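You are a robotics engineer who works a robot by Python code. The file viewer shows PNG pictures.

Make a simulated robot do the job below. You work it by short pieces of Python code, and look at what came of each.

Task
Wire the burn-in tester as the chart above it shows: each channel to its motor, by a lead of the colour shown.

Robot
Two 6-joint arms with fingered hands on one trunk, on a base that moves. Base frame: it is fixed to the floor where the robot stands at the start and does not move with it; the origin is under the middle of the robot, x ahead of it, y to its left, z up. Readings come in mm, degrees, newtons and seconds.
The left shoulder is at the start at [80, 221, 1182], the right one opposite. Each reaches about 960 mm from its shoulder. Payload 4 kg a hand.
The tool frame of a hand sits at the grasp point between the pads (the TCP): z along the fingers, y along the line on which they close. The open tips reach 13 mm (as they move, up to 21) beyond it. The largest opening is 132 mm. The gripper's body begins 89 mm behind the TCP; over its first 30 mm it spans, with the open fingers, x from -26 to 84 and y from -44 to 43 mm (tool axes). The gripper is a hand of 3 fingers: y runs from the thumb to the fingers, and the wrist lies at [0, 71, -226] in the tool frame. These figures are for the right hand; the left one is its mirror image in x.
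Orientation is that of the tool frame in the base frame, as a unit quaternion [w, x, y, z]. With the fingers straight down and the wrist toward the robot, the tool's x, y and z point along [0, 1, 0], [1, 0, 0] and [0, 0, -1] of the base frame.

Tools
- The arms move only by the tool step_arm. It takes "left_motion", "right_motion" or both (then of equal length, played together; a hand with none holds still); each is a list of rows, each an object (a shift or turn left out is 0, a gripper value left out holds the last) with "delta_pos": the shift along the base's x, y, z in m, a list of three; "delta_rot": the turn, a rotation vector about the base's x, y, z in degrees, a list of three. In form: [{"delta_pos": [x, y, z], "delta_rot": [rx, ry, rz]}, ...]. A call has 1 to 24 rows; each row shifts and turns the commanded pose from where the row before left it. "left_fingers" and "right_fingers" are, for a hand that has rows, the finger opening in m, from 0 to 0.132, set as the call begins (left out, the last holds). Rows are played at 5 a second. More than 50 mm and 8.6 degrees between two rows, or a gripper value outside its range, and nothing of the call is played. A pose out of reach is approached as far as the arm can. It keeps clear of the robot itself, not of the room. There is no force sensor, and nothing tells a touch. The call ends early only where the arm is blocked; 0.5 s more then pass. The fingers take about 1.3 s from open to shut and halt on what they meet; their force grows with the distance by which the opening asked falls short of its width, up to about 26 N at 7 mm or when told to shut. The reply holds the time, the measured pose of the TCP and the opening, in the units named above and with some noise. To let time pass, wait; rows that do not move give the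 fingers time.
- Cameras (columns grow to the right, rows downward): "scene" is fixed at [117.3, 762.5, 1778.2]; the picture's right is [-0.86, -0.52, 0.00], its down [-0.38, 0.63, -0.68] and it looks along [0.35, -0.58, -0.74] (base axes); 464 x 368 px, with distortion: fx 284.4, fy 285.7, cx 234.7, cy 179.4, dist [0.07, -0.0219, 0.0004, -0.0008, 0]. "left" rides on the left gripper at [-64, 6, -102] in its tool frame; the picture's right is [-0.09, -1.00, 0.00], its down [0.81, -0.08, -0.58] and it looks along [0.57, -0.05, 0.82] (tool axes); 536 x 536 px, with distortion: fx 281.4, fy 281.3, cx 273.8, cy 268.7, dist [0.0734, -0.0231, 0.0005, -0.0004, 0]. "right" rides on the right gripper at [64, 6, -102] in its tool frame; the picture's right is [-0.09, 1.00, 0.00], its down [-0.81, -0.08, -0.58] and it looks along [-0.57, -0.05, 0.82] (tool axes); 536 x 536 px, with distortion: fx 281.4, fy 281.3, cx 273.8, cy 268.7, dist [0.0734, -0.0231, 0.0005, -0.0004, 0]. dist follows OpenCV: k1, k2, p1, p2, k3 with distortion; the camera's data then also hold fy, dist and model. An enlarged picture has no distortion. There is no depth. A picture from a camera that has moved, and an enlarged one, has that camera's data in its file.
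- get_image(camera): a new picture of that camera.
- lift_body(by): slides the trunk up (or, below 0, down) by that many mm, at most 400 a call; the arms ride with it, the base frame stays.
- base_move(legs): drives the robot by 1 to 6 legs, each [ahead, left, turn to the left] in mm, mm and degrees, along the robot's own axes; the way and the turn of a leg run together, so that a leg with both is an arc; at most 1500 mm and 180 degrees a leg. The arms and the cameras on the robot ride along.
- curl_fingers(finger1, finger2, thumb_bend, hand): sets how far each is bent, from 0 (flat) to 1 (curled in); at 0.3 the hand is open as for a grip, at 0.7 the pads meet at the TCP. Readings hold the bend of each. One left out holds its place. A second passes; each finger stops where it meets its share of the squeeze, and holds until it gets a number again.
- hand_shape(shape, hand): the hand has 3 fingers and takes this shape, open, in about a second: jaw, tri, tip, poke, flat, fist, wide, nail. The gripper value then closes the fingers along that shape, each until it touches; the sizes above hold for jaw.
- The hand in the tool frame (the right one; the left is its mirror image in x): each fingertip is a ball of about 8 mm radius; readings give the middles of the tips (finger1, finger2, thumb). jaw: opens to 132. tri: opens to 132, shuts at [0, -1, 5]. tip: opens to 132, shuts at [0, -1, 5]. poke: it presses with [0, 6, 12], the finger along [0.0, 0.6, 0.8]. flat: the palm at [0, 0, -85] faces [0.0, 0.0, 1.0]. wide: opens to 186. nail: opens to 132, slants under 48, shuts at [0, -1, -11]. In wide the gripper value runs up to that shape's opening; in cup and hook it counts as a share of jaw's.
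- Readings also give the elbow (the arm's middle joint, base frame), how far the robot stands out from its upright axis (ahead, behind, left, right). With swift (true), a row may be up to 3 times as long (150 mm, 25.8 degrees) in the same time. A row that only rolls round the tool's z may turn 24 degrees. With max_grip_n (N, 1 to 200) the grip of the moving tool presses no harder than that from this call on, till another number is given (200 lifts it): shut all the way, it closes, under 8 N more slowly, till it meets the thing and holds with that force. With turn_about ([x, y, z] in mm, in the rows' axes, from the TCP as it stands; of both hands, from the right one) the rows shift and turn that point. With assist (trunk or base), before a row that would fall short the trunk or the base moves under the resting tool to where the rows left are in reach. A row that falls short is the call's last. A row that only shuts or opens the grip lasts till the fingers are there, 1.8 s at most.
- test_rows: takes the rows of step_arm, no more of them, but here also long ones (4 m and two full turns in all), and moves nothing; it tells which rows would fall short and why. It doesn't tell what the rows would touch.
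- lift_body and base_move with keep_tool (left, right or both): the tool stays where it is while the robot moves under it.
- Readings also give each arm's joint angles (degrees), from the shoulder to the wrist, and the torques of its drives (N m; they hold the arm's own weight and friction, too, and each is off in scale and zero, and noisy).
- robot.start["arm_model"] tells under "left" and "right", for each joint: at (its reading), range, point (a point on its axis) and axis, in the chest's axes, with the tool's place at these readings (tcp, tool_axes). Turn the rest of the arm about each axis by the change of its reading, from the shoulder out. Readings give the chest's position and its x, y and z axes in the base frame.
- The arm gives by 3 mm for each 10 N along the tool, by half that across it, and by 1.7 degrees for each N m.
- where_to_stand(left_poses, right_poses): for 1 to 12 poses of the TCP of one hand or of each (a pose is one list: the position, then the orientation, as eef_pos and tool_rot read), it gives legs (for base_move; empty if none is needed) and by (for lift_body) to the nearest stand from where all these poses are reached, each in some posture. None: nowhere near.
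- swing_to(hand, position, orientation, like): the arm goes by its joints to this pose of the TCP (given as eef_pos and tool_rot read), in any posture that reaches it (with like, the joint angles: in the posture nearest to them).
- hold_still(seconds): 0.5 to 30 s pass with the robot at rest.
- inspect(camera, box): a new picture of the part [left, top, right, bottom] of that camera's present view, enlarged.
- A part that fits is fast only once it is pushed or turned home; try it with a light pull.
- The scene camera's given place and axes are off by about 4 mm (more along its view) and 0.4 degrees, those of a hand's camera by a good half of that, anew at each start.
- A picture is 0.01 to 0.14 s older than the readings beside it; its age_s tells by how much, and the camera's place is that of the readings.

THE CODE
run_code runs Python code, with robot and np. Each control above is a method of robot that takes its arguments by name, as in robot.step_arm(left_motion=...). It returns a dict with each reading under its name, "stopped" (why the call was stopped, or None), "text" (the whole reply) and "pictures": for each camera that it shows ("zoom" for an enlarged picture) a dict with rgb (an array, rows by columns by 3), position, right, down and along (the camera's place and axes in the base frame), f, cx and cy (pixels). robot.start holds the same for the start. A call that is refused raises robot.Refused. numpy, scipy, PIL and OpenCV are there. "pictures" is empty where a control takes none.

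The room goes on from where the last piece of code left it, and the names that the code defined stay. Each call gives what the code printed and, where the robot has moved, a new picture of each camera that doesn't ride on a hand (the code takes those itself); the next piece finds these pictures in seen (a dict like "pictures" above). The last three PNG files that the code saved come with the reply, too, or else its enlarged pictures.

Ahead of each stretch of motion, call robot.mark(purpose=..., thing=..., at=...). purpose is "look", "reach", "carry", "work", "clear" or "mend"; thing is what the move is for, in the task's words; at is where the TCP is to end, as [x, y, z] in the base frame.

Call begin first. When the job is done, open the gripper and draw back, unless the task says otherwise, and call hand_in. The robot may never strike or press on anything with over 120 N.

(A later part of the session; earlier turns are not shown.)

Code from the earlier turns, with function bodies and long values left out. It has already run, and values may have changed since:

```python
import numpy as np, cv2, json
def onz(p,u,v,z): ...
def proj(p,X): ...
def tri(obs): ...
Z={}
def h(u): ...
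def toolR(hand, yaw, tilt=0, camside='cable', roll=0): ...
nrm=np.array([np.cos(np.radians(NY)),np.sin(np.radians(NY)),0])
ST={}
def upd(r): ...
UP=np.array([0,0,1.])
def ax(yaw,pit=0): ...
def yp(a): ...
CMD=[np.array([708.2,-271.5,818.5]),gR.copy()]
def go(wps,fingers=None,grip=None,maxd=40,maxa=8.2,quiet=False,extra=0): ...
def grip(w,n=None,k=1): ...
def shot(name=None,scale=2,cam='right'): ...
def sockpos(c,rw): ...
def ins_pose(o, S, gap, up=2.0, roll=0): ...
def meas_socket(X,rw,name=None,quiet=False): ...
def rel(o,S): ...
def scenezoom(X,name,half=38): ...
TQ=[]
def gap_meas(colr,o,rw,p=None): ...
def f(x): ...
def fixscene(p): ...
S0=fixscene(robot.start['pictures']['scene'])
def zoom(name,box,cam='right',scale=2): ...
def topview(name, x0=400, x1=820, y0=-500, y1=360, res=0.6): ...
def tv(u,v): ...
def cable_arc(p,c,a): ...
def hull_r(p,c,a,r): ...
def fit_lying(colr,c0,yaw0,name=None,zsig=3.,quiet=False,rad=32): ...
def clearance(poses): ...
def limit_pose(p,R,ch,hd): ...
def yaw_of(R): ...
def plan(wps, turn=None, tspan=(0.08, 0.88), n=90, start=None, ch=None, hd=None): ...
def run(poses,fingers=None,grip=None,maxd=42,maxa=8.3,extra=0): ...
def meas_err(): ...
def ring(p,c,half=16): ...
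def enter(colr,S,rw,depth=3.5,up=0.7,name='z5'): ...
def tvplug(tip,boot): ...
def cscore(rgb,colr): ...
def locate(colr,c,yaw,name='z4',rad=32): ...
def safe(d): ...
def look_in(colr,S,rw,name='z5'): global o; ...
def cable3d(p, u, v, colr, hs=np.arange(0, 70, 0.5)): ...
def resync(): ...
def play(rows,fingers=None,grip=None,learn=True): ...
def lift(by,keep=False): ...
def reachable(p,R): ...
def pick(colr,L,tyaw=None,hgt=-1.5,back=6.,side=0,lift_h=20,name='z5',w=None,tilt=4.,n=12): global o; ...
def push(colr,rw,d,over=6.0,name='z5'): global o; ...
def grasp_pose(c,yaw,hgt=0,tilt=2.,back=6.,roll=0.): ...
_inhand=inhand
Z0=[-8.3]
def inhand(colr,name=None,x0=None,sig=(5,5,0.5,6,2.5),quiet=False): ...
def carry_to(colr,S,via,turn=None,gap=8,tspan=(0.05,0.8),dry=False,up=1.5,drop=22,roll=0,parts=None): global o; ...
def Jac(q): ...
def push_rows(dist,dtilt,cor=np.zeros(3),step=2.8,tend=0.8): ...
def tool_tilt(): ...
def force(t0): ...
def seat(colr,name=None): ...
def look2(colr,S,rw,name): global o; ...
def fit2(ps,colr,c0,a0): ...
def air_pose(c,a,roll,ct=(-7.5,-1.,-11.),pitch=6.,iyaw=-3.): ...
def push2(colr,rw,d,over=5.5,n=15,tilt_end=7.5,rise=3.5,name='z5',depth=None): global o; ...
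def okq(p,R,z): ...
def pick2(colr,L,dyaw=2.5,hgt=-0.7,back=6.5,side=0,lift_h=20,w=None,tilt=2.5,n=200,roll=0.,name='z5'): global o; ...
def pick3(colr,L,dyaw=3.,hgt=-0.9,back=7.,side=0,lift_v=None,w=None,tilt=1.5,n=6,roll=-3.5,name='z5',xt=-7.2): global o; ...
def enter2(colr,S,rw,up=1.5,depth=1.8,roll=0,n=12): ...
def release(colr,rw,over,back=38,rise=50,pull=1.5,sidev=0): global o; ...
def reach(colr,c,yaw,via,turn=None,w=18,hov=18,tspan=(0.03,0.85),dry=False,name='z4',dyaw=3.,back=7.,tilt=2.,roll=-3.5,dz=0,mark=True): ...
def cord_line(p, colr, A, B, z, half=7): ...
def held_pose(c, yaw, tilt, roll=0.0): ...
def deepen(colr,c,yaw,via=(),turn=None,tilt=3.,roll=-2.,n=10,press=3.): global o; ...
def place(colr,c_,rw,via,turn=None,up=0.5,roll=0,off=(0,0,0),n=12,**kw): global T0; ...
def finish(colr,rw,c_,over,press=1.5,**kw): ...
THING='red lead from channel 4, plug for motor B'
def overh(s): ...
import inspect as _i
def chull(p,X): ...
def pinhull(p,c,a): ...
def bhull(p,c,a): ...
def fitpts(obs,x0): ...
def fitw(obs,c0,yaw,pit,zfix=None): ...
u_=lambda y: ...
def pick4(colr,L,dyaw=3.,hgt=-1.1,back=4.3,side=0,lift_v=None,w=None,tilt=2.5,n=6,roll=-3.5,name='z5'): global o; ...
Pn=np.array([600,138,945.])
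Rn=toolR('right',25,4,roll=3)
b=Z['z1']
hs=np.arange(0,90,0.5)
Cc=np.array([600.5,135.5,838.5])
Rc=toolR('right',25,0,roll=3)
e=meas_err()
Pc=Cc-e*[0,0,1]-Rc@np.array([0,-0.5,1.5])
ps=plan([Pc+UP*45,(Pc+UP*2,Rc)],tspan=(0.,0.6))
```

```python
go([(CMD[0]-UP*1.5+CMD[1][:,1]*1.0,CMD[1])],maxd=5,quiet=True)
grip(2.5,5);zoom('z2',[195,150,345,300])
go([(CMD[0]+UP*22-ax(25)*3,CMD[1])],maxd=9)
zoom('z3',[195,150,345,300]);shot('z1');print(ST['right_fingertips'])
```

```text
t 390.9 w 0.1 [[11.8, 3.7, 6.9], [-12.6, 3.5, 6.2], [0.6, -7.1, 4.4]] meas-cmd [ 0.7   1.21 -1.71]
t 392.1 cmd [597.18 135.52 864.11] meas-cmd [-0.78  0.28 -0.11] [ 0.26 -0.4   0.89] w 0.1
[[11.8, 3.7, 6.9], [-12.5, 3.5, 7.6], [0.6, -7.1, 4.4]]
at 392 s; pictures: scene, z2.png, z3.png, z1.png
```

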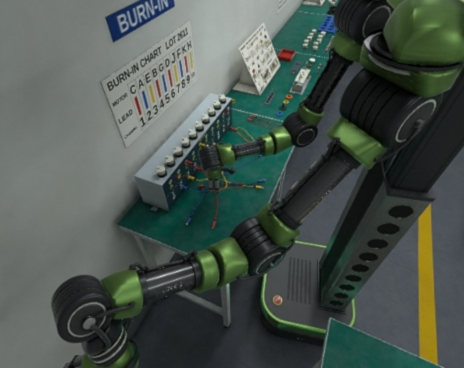

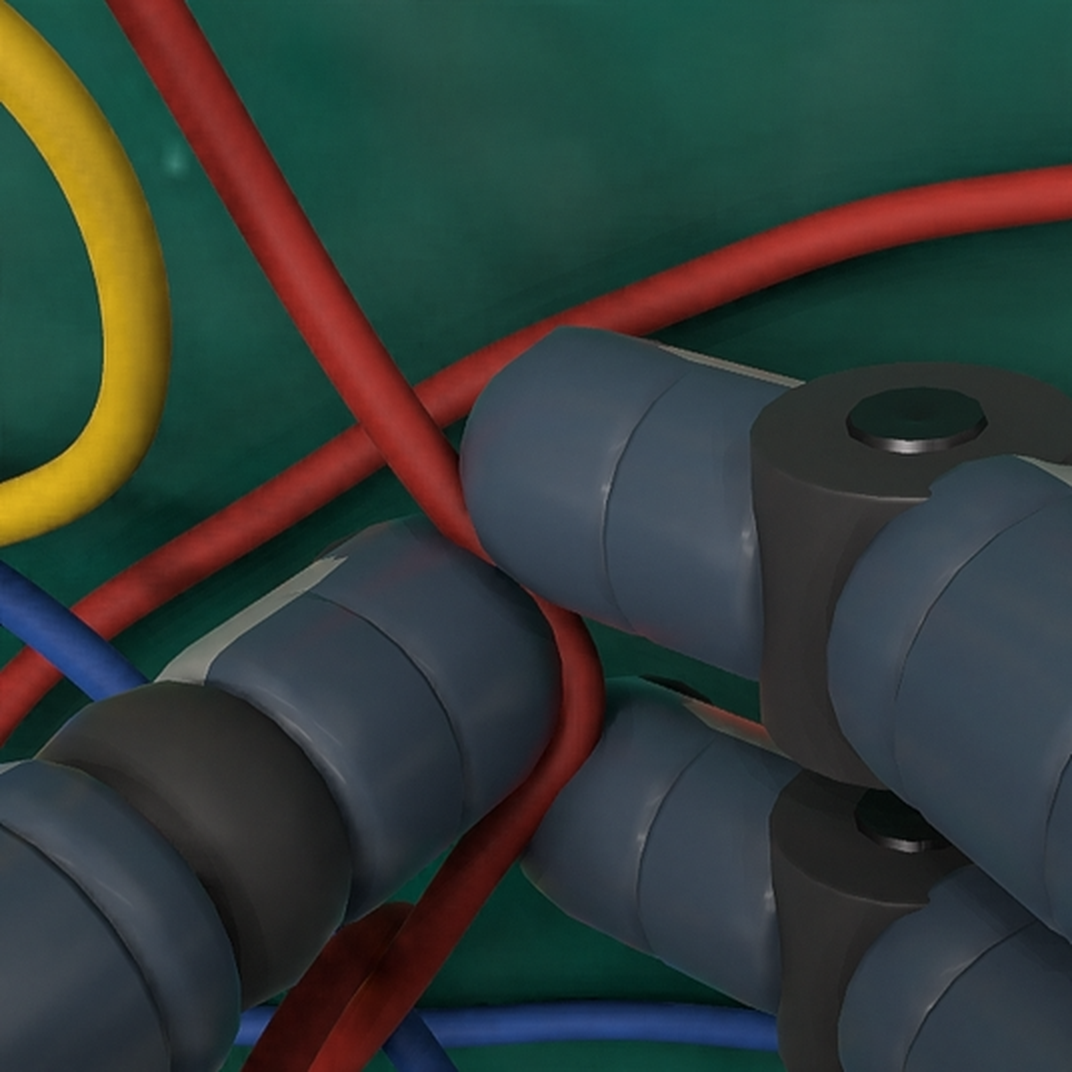

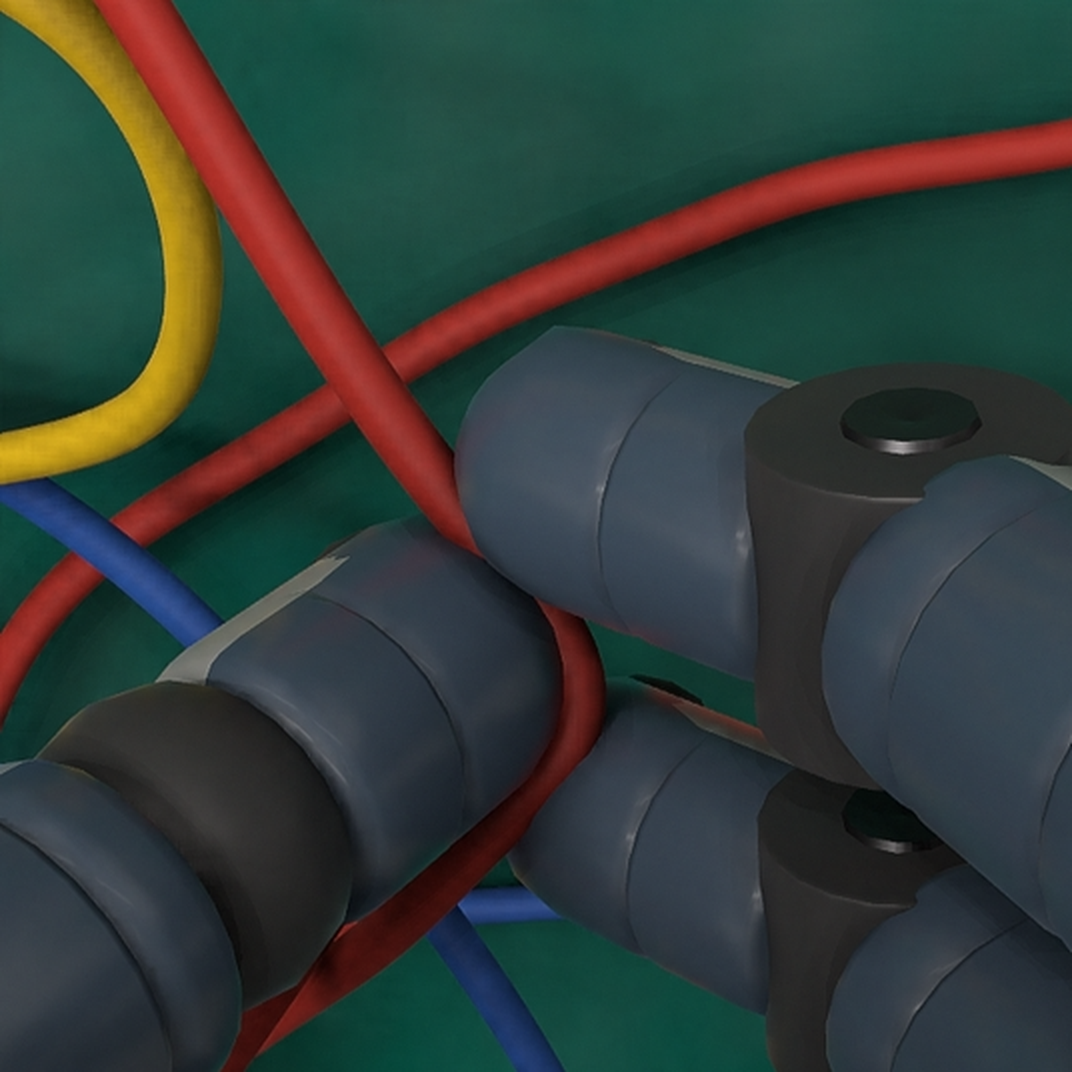

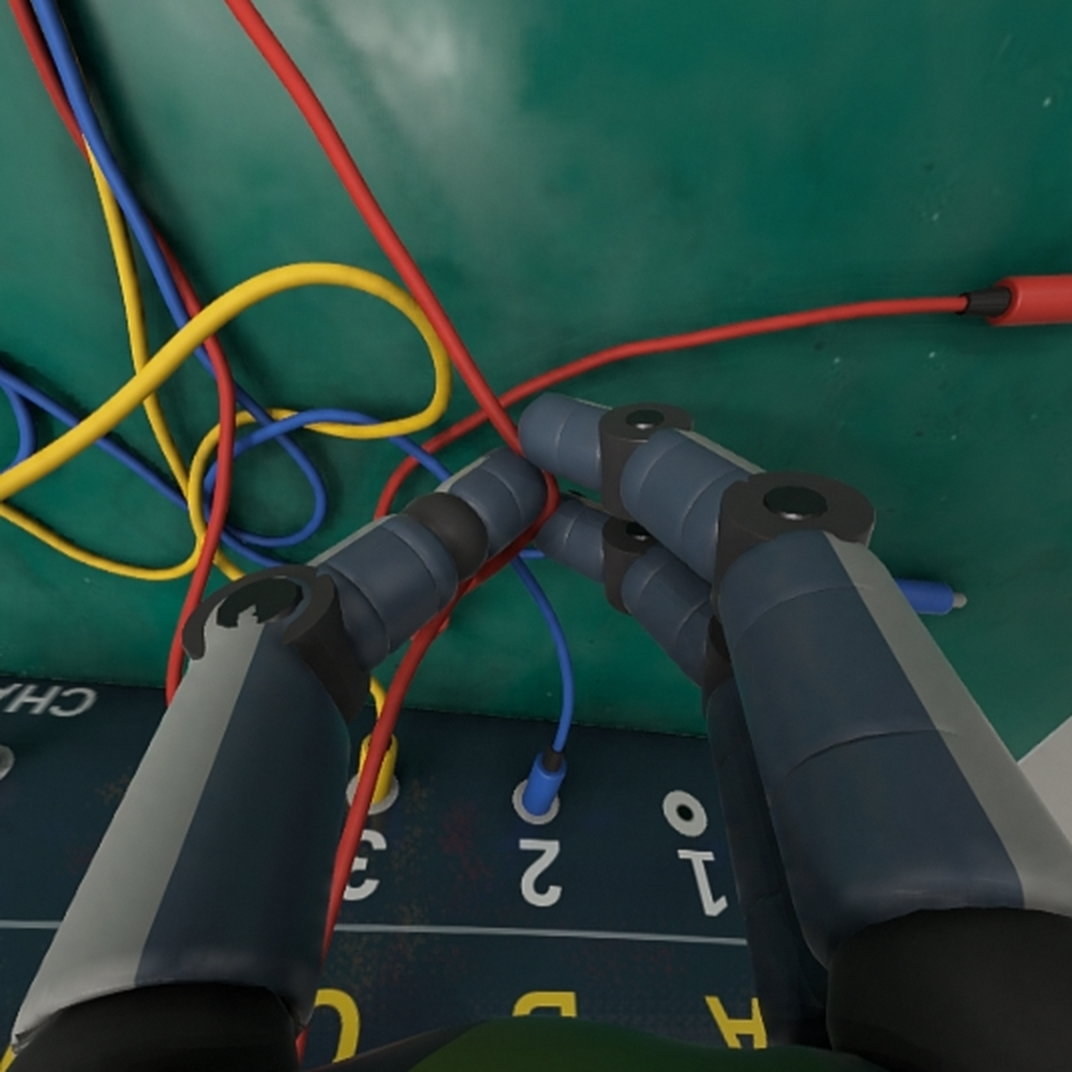

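```python
P1=np.array([556,168,925.]);R1=toolR('right',68,6,roll=3)
ps=plan([[594,148,895],[580,162,926],(P1,R1)],tspan=(0.0,0.6))
robot.mark(purpose='mend',thing=THING,at=[535,160,825])
run(ps,maxd=18,extra=2)
shot('z1');scenezoom([600,180,860],'z3',half=42);zoom('z2',[150,150,300,300]);
```

```text
plan: turn 43, margin 10 jump 1, most lean 7, end off 0.0, clearance 93, lowest 851 [ -37.    5.   98.  -35.  -89. -102.]
t 394.2 rows 8 cmd [556. 168. 925.] meas-cmd [1.1 0.4 1. ] [ 0.66 -0.19  0.83] w 0.1 [ -37.    4.   99.  -35.  -88. -102.]
at 395 s; pictures: scene, z1.png, z3.png, z2.png
```

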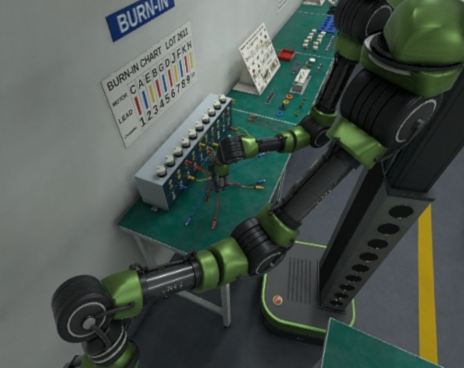

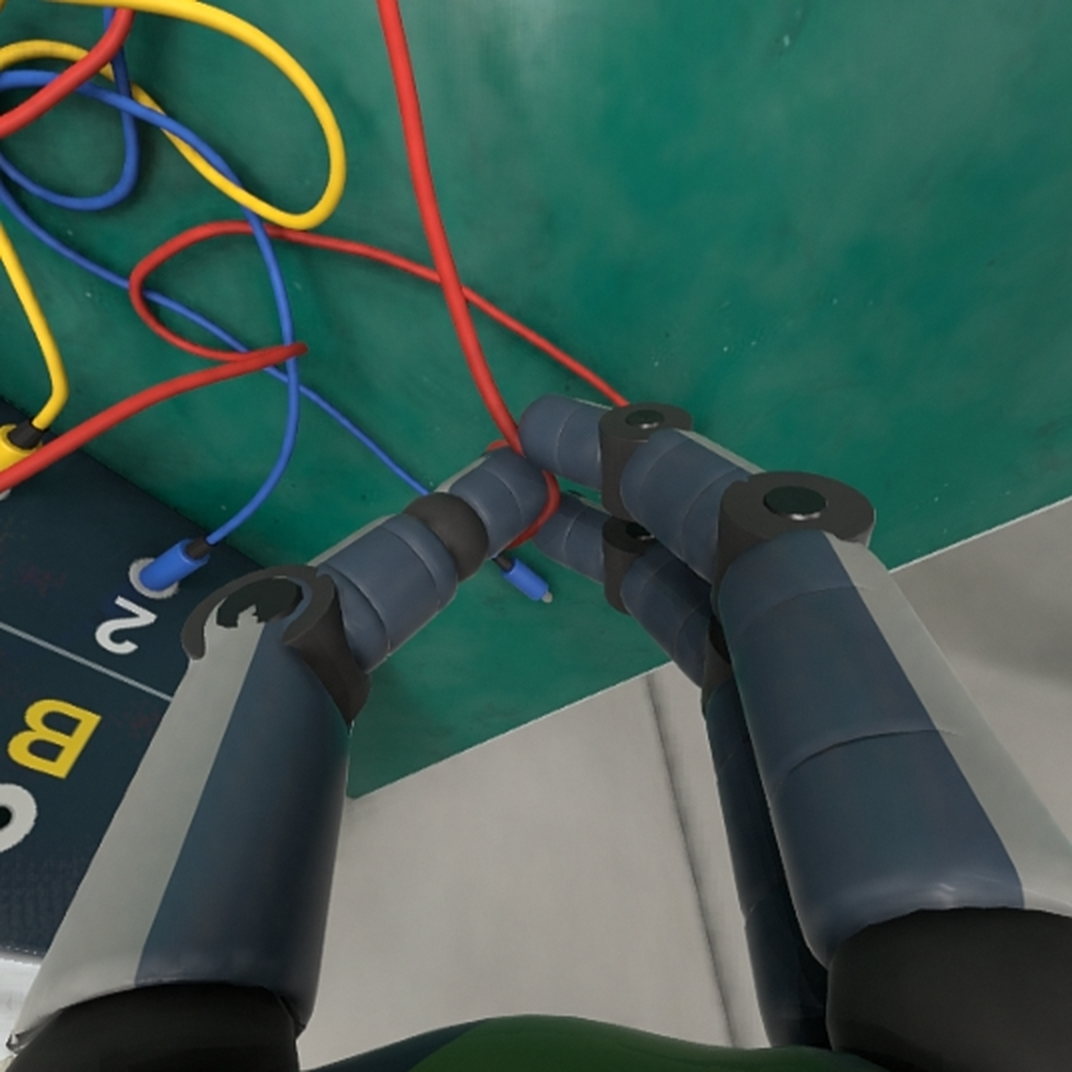

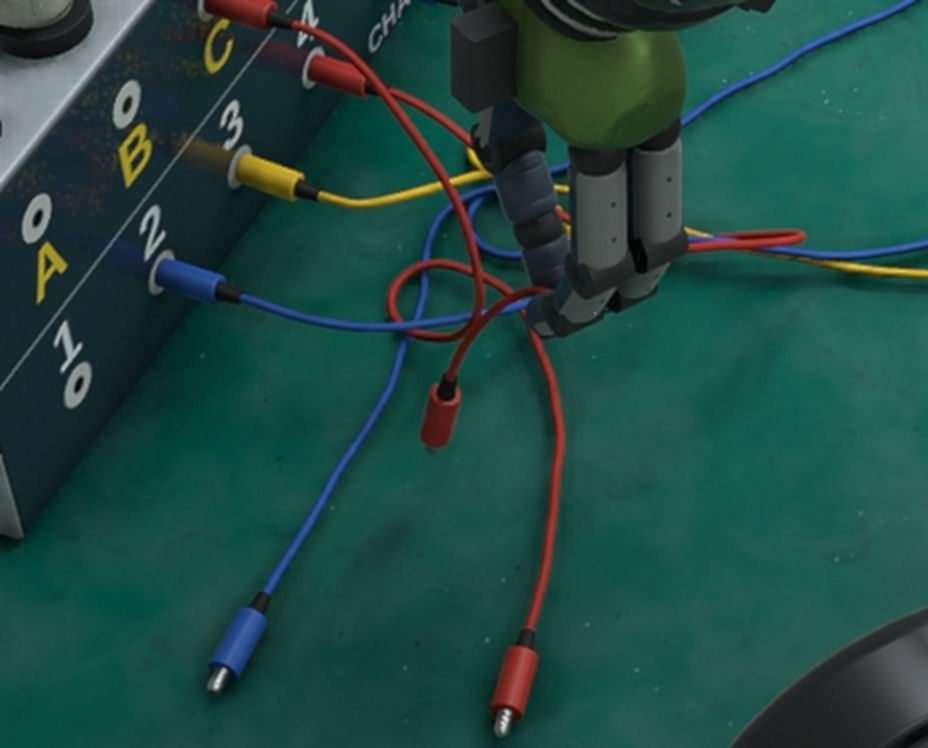

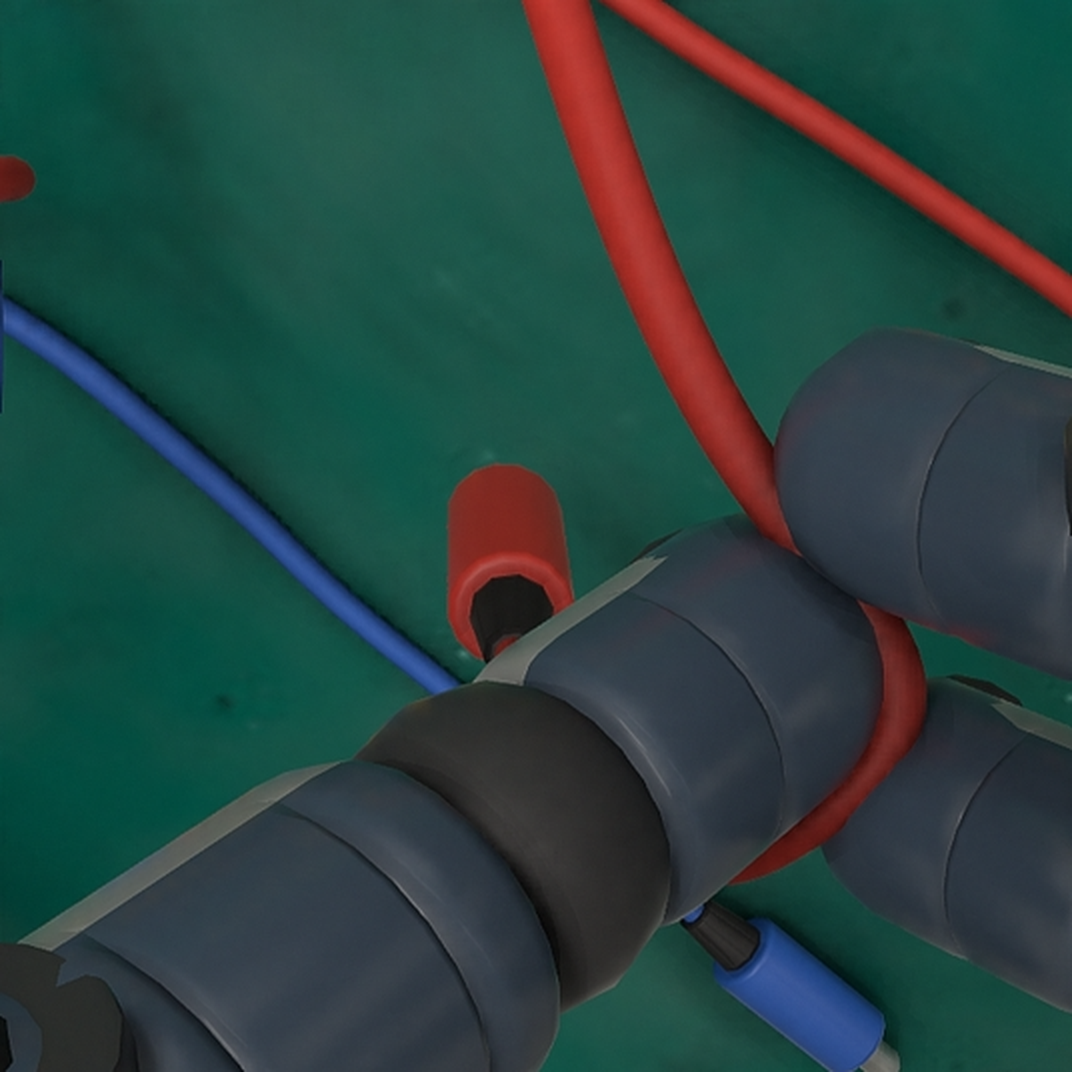

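```python
A,_=tri([(Z['z2'],h(511),h(608)),(Z['z3'],h(445),h(394))]);B,_2=tri([(Z['z2'],h(503),h(512)),(Z['z3'],h(434),h(437))])
a=(B-A)/np.linalg.norm(B-A);tp=B+a*9;print(A,_,B,_2,yp(a),tp)
off=tp-CMD[0];print(off,np.linalg.norm(off))
Tp=np.array([616,208.]);y0=np.degrees(np.arctan2(off[1],off[0]));zt=CMD[0][2]-(tp[2]-800)
W=[np.r_[Tp-(np.hypot(*off[:2])+4)*u_(y0),zt+3],np.r_[Tp-74*u_(30),872],np.r_[Tp-93*u_(30),845]]
Pe=np.r_[Tp-102*u_(30),824];Re=toolR('right',64,-2,roll=3)
ps=plan(W+[(Pe,Re)],tspan=(0.2,1.0));run(ps,maxd=18,extra=1)
b=shot('z1');scenezoom([590,180,815],'z3',half=38)
```

```text
[602.22 188.09 855.19] [0.636745783389315, 0.6367457833890768] [607.66 191.06 828.88] [0.6036633830430901, 0.603663383043347] (np.float64(28.579657072530484), np.float64(-76.74857763990683)) [609.47 192.05 820.12]
[  53.47   24.05 -104.88] 120.15844857726044
plan: turn -4, margin 26 jump 0, most lean 7, end off 0.0, clearance 119, lowest 811 [-40.   7.  78. -37. -86. -91.]
t 397.1 rows 7 cmd [527.67 157.   824.  ] meas-cmd [-1.87  0.6  -0.6 ] [ 0.41 -0.39  0.68] w 0.1 [-40.   6.  79. -37. -85. -91.]
at 397 s; pictures: scene, z1.png, z3.png
```

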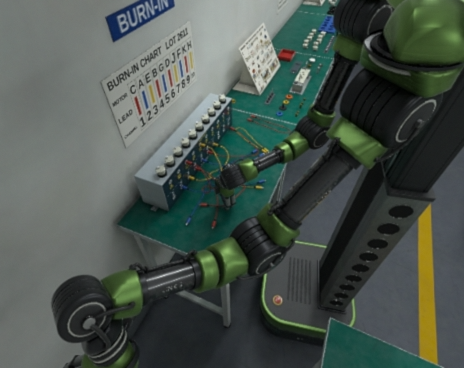

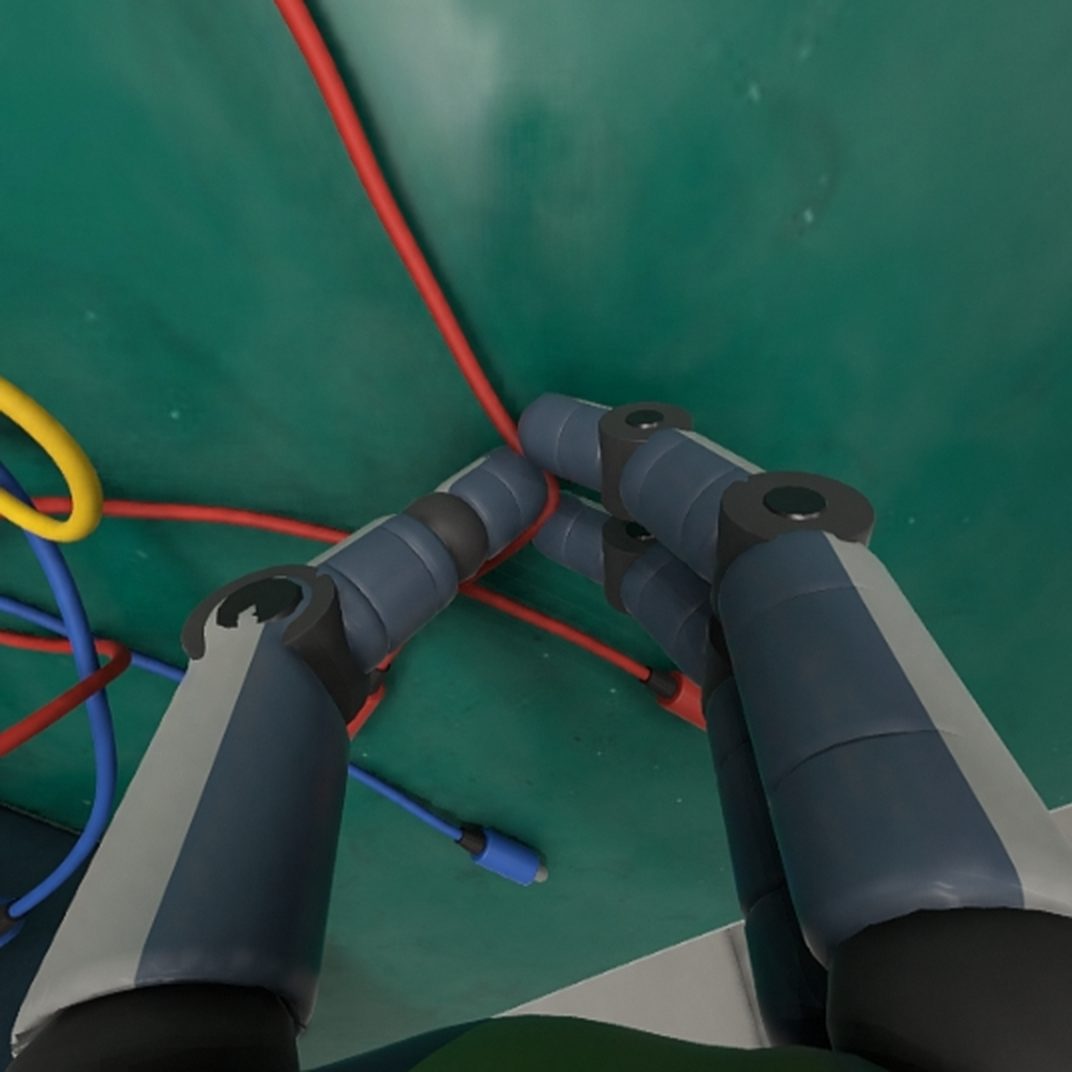

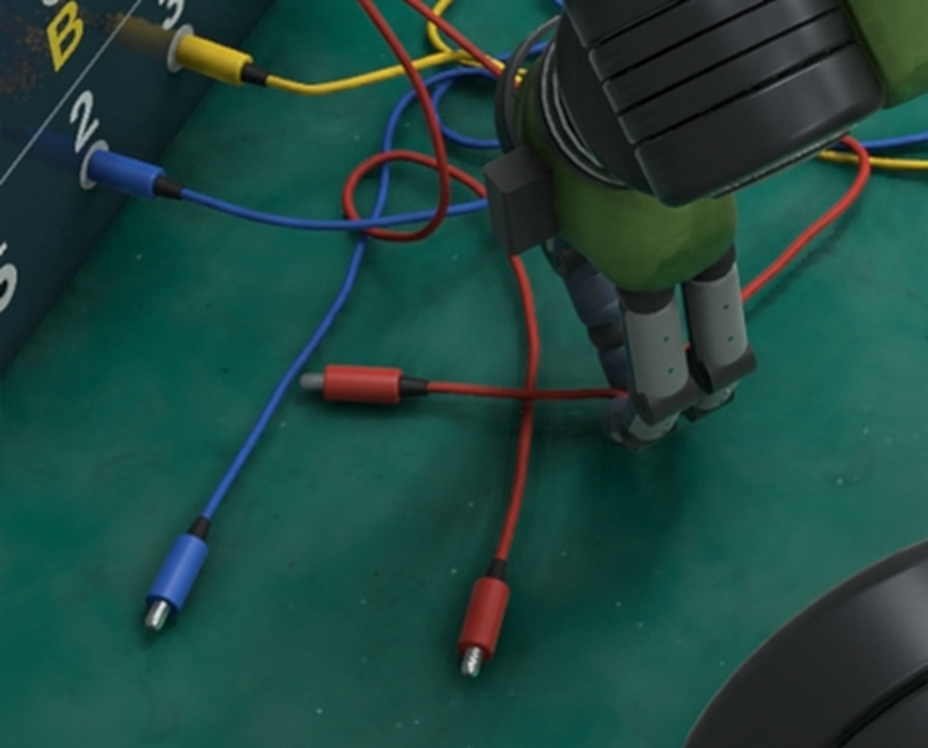

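```python
ZP=7.0
def grasp_pose(c,yaw,hgt=0,tilt=1.,back=6.,roll=-1.5):
    R=toolR('right',yaw,tilt,roll=roll);M=np.array(c,float)+UP*hgt-back*ax(yaw)
    return M-R@np.array([0,-0.3,ZP]),R
HB=[195,150,345,300];IB=[215,198,335,318]
psn=Z['z3'];Tt=onz(psn,h(303),h(381),805.5);Tb=onz(psn,h(427),h(387),806.5);c=(Tt+Tb)/2;c[2]=805.5;yaw=yp(Tt-Tb)[0];print(c,yaw)
play([{'delta_pos':[0,0,0]}],18,200)
gp,gR=grasp_pose(c-ax(yaw)*2,yaw+3,17,1.,6.)
robot.mark(purpose='mend',thing=THING,at=(gp-UP*17).tolist())
ps=plan([CMD[0]+UP*14+ax(yaw)*8,(CMD[0]+gp)/2+UP*12,(gp,gR)],tspan=(0.15,0.9));run(ps,maxd=25,extra=1)
L=locate('R',c,yaw,'z4');shot('z1');print(meas_err(),ST['right_fingertips'])
```

```text
[619.77 196.21 805.5 ] 26.497548887164015
plan: turn -35, margin 18 jump 1, most lean 4, end off 0.0, clearance 87, lowest 811 [-35.  27.  49. -37. -95. -61.]
t 400.2 rows 6 cmd [612.41 192.72 829.49] meas-cmd [ 1.49  0.18 -2.09] [ 0.13 -0.34  0.65] w 17.9 [-35.  26.  51. -38. -95. -61.]
lying [613.79 197.24 807.59] yaw 23.8 dr 0.09 inl 0.74 n 207 in tool [-3.04  3.82 21.86]
[ 1.49  0.33 -2.06] [[12.0, 17.2, 6.3], [-11.7, 17.2, 4.0], [0.1, -18.0, 3.6]]
at 400 s; pictures: scene, z4.png, z1.png
```

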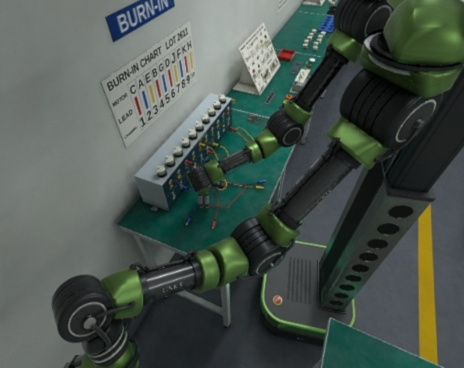

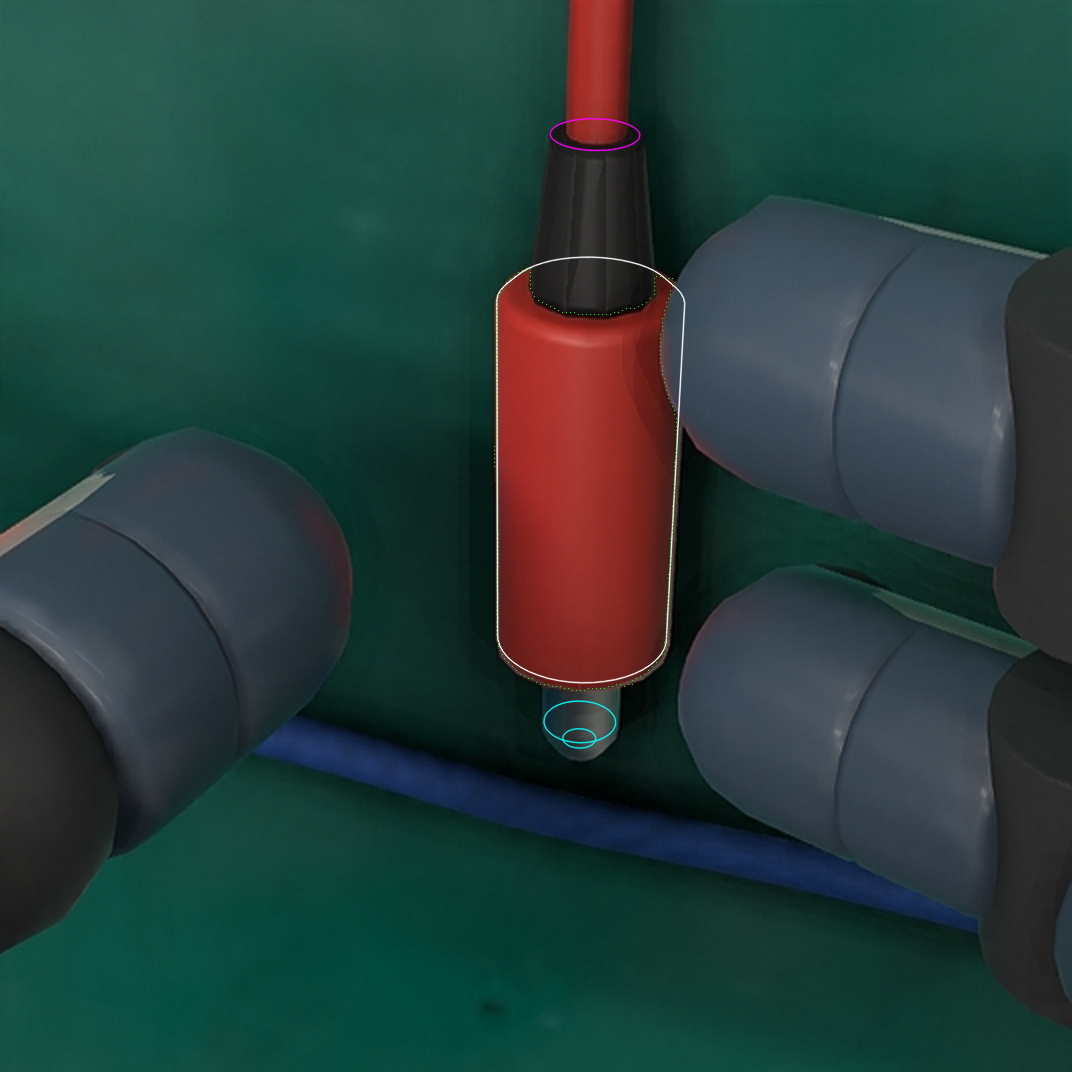

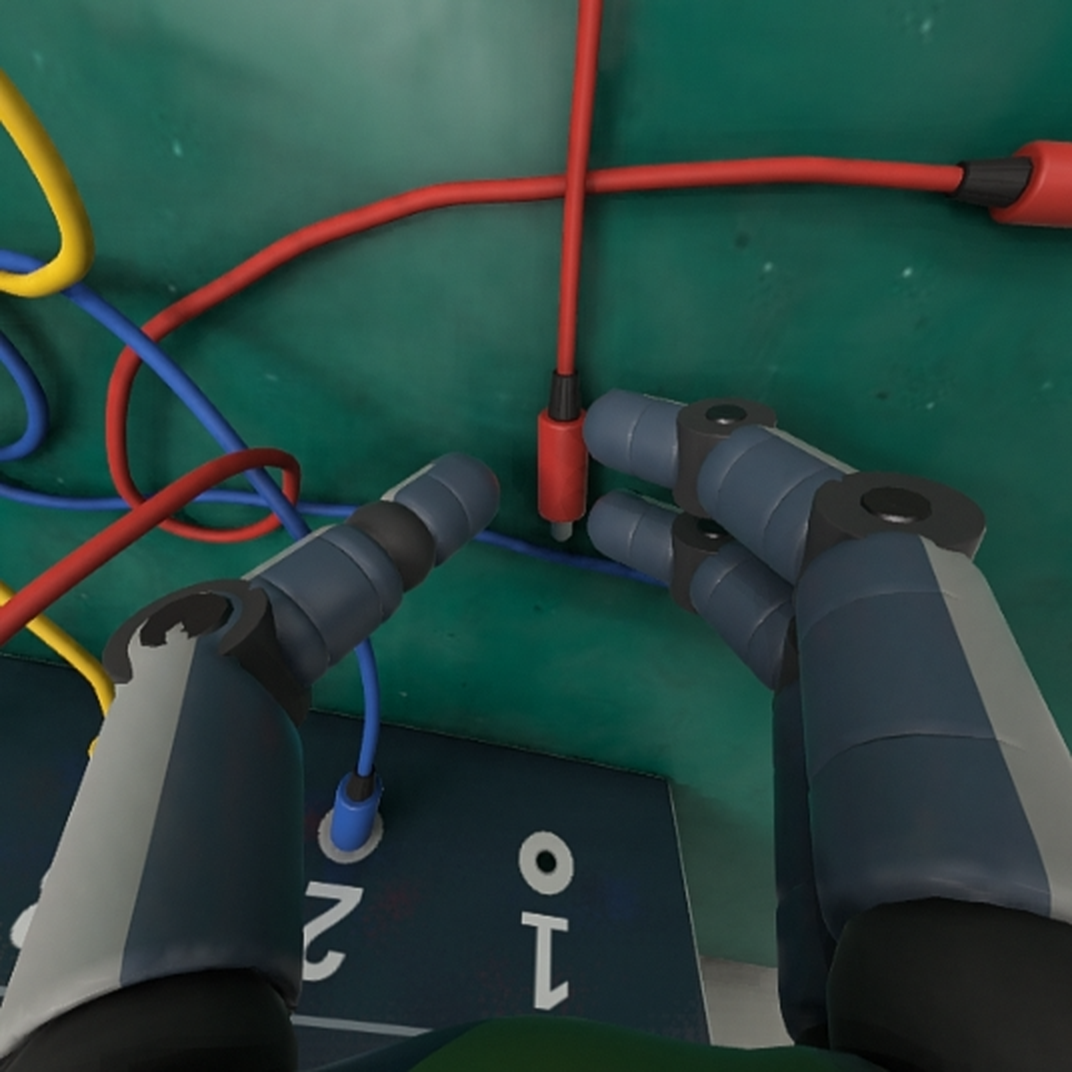

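```python
src=_i.getsource(_inhand).replace('def inhand','def _inhand').replace('([12,10.5,-11],[-12,11,-11],[0,-11.5,-12])','([12,10.5,6],[-12,12,6],[0,-14,5])');exec(src)
Z0[0]=7.0
def down(colr,L,dyaw=3.,hgt=-1.1,back=6.5,side=0,tilt=1.,roll=-1.5,w=None):
    global TQ
    yaw=L['yaw']+dyaw;c=L['c'].copy();c[2]=805.5
    gp,gR=grasp_pose(c+side*np.cross(UP,ax(yaw)),yaw,hgt,back=back,tilt=tilt,roll=roll)
    assert reachable(gp,gR),'out of reach';assert clearance([(gp,gR)])[0]>2,'panel'
    wps=[(gp+UP*4.5,gR)]
    if np.linalg.norm((gp-CMD[0])[:2])>4: wps=[(gp+UP*min(14,CMD[0][2]-gp[2]),gR)]+wps
    go(wps,maxd=8,quiet=True,fingers=w,grip=200 if w else None);TQ=list(ST['right_joint torques'])
    e=meas_err();L2=fit_lying(colr,c-UP*e[2],L['yaw'],None,zsig=0.25,quiet=True);ds=np.zeros(3)
    if L2 is not None and L2['inl']>0.6: ds=(L2['c']-c);ds[2]=0;ds=np.clip(ds,-2.5,2.5)
    print('shift',ds.round(1),'err',e)
    go([(gp+ds,gR)],maxd=6,quiet=True);e=meas_err();zz=CMD[0][2]+e[2];print('down: z %.1f'%zz,e);force(TQ)
    return zz
zz=down('R',L);zoom('z2',HB);print(ST['right_fingertips'])
```

```text
shift [ 0.7 -0.8  0. ] err [-0.05  1.58 -1.69]
down: z 814.4 [0.03 2.7  3.03]
force fwd 0.9 along 1.6 up -6.5, moment about left -0.24
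[[12.6, 16.5, 4.4], [-11.7, 17.2, 4.0], [0.1, -18.0, 3.6]]
at 402 s; pictures: scene, z2.png
```

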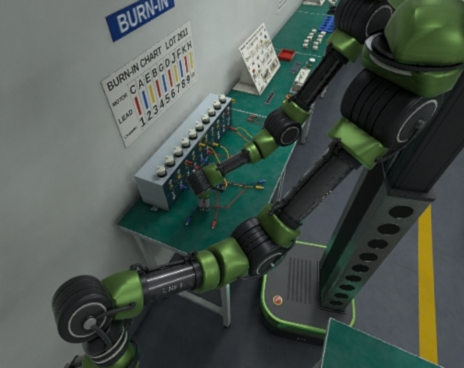

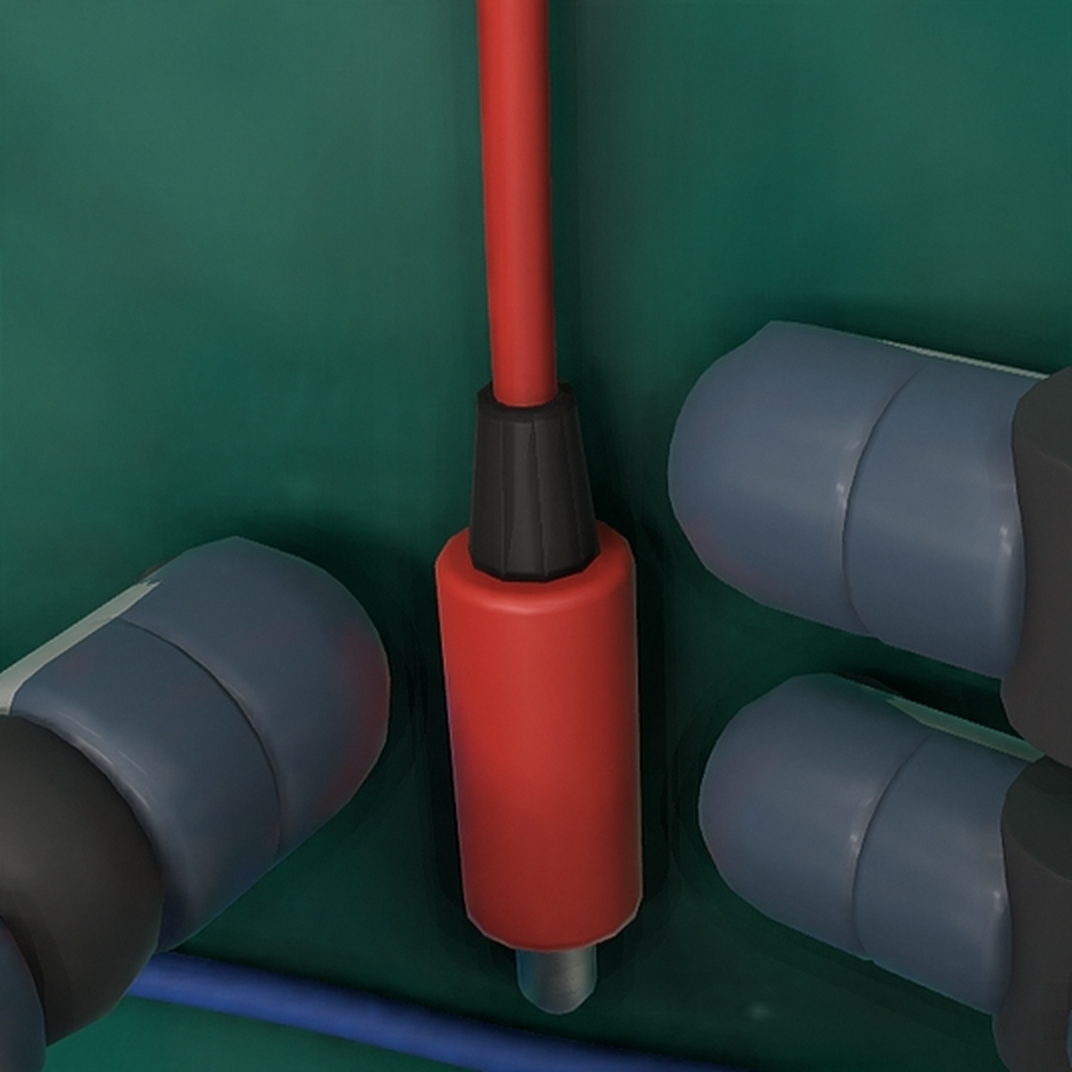

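```python
grip(0,6);zoom('z2',HB);print(meas_err())
go([(CMD[0]+UP*11,CMD[1])],maxd=6,quiet=True);zoom('z3',HB);print(ST['right_fingertips'],ST['right_gripper_width'],meas_err())
o=inhand('R','z4',x0=[-6.5,-1,7,-3.5,1])
```

```text
t 402.8 w 4.5 [[11.7, 11.9, 5.1], [-12.1, 12.4, 6.5], [0.0, -11.7, 4.4]] meas-cmd [0.35 2.69 4.01]
[1.54 2.49 3.5 ]
[[12.0, 10.1, 4.9], [-11.6, 11.7, 5.1], [-0.2, -10.9, 3.8]] 7.0 [-1.13  0.15 -1.05]
in hand [-4.77  0.05  6.88 -4.12 -0.2 ] tip [-26.71  -1.52   6.8 ] inl 0.65 n 130
at 404 s; pictures: scene, z2.png, z3.png, z4.png
```

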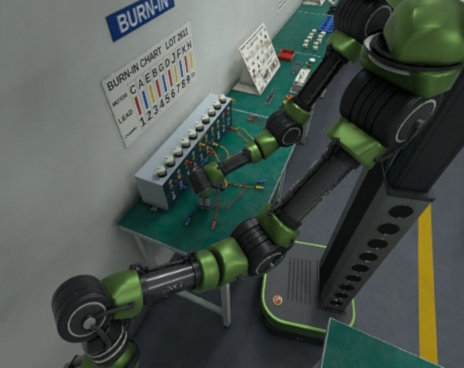

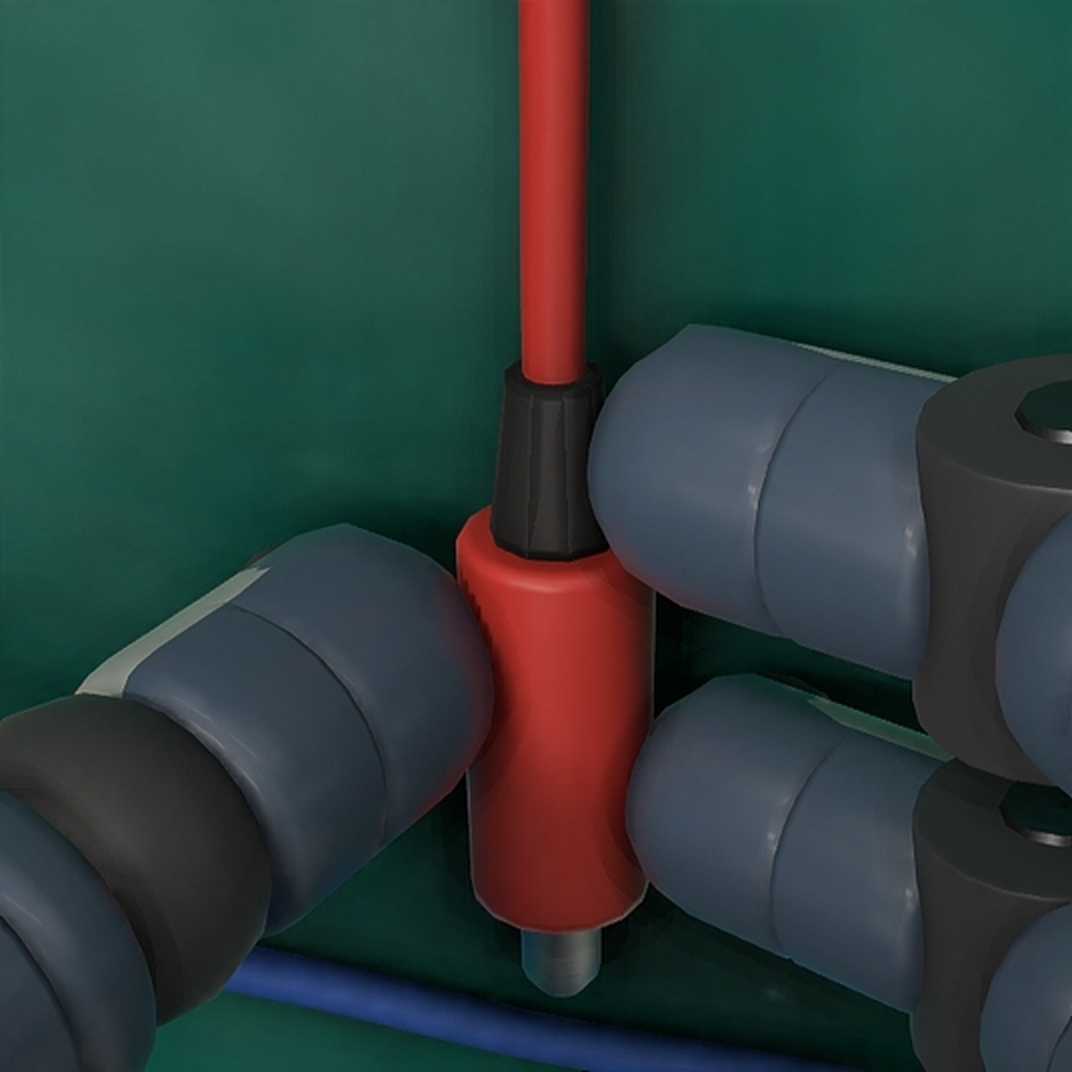

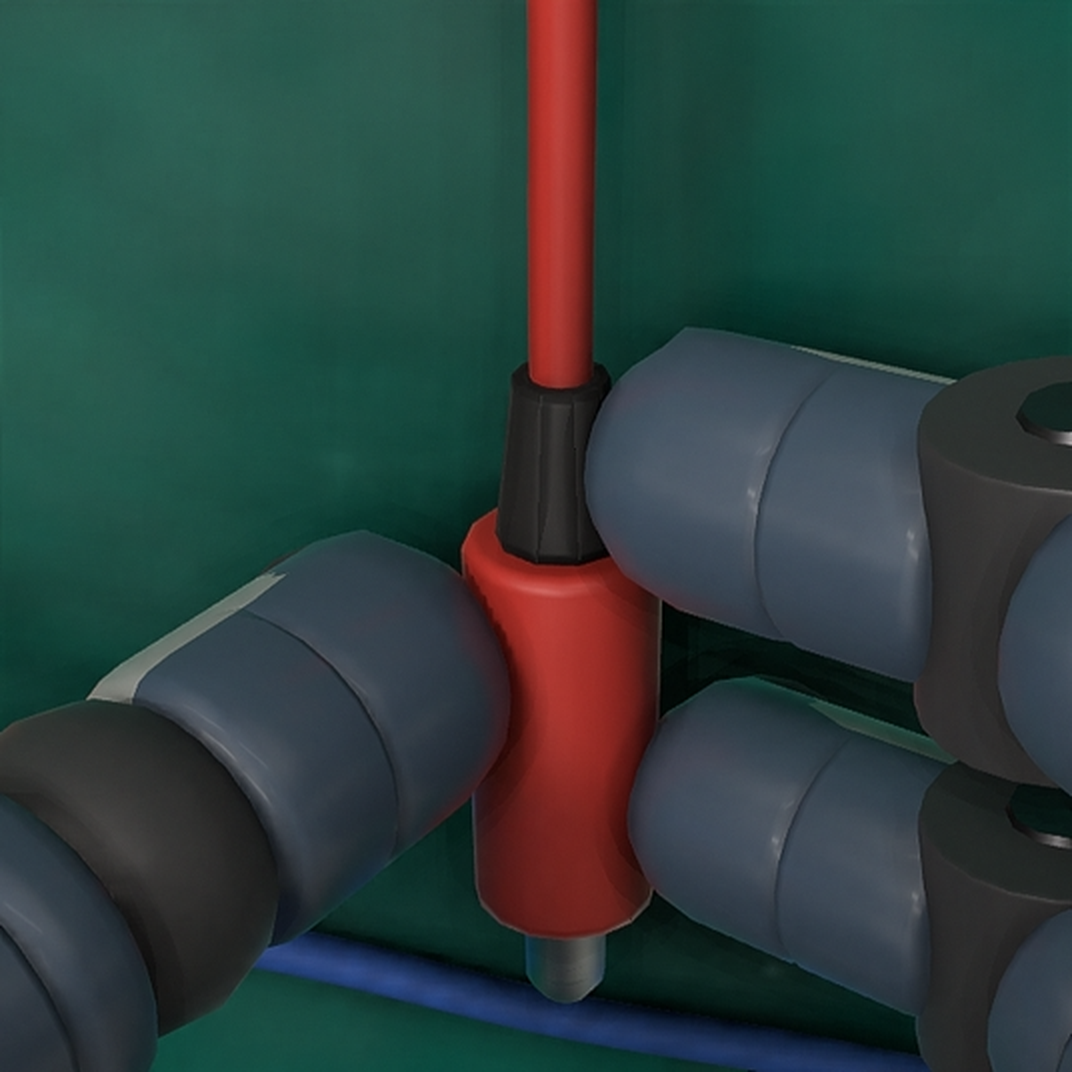

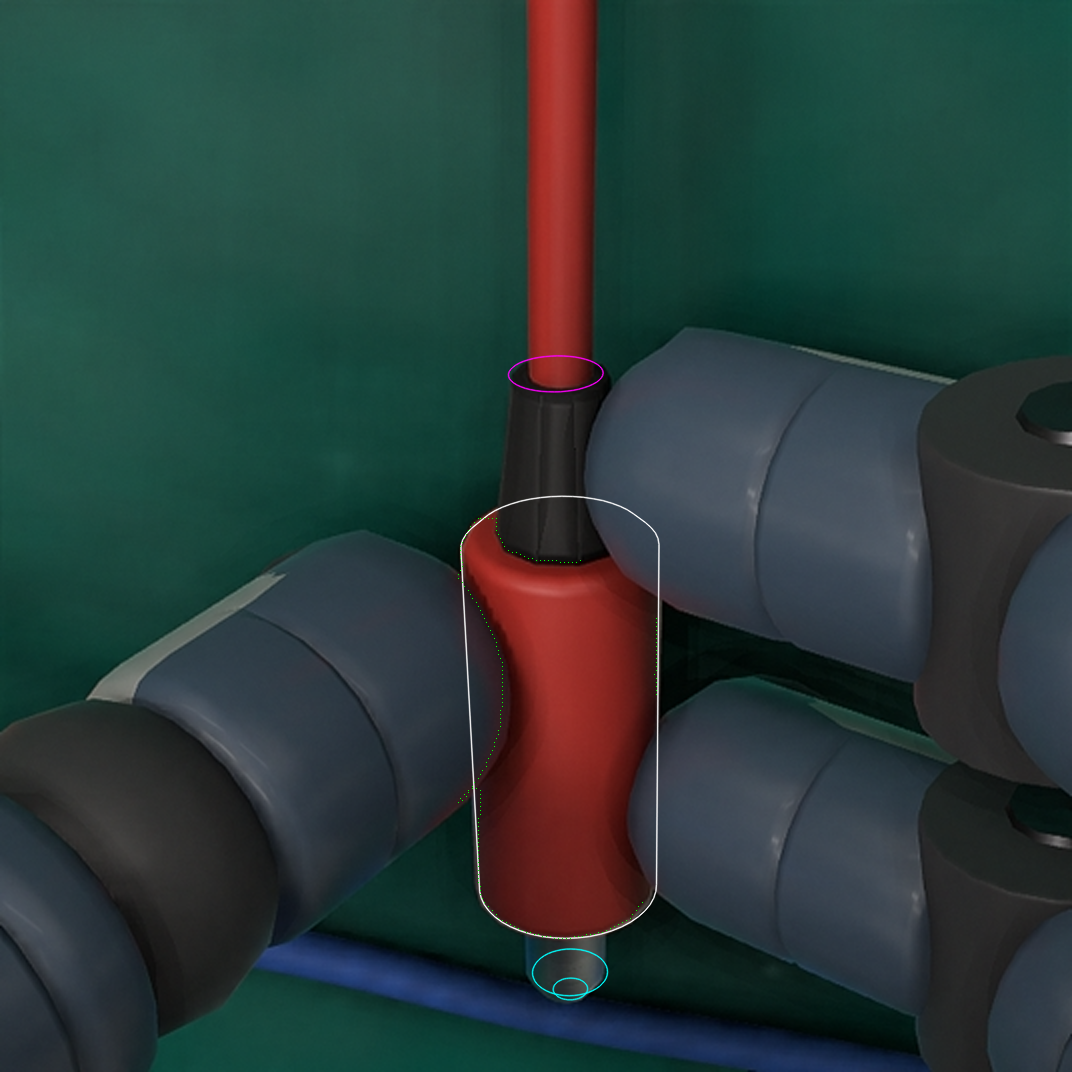

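```python
grip(0,15,k=3);zoom('z2',HB);print(ST['right_fingertips'])
```

```text
t 404.6 w 6.8 [[12.0, 10.1, 4.9], [-11.6, 11.7, 5.1], [-0.5, -10.4, 2.5]] meas-cmd [-1.95 -0.61 -1.09]
[[12.0, 10.1, 4.9], [-11.6, 11.7, 5.1], [-0.5, -10.4, 2.5]]
at 405 s; pictures: scene, z2.png
```

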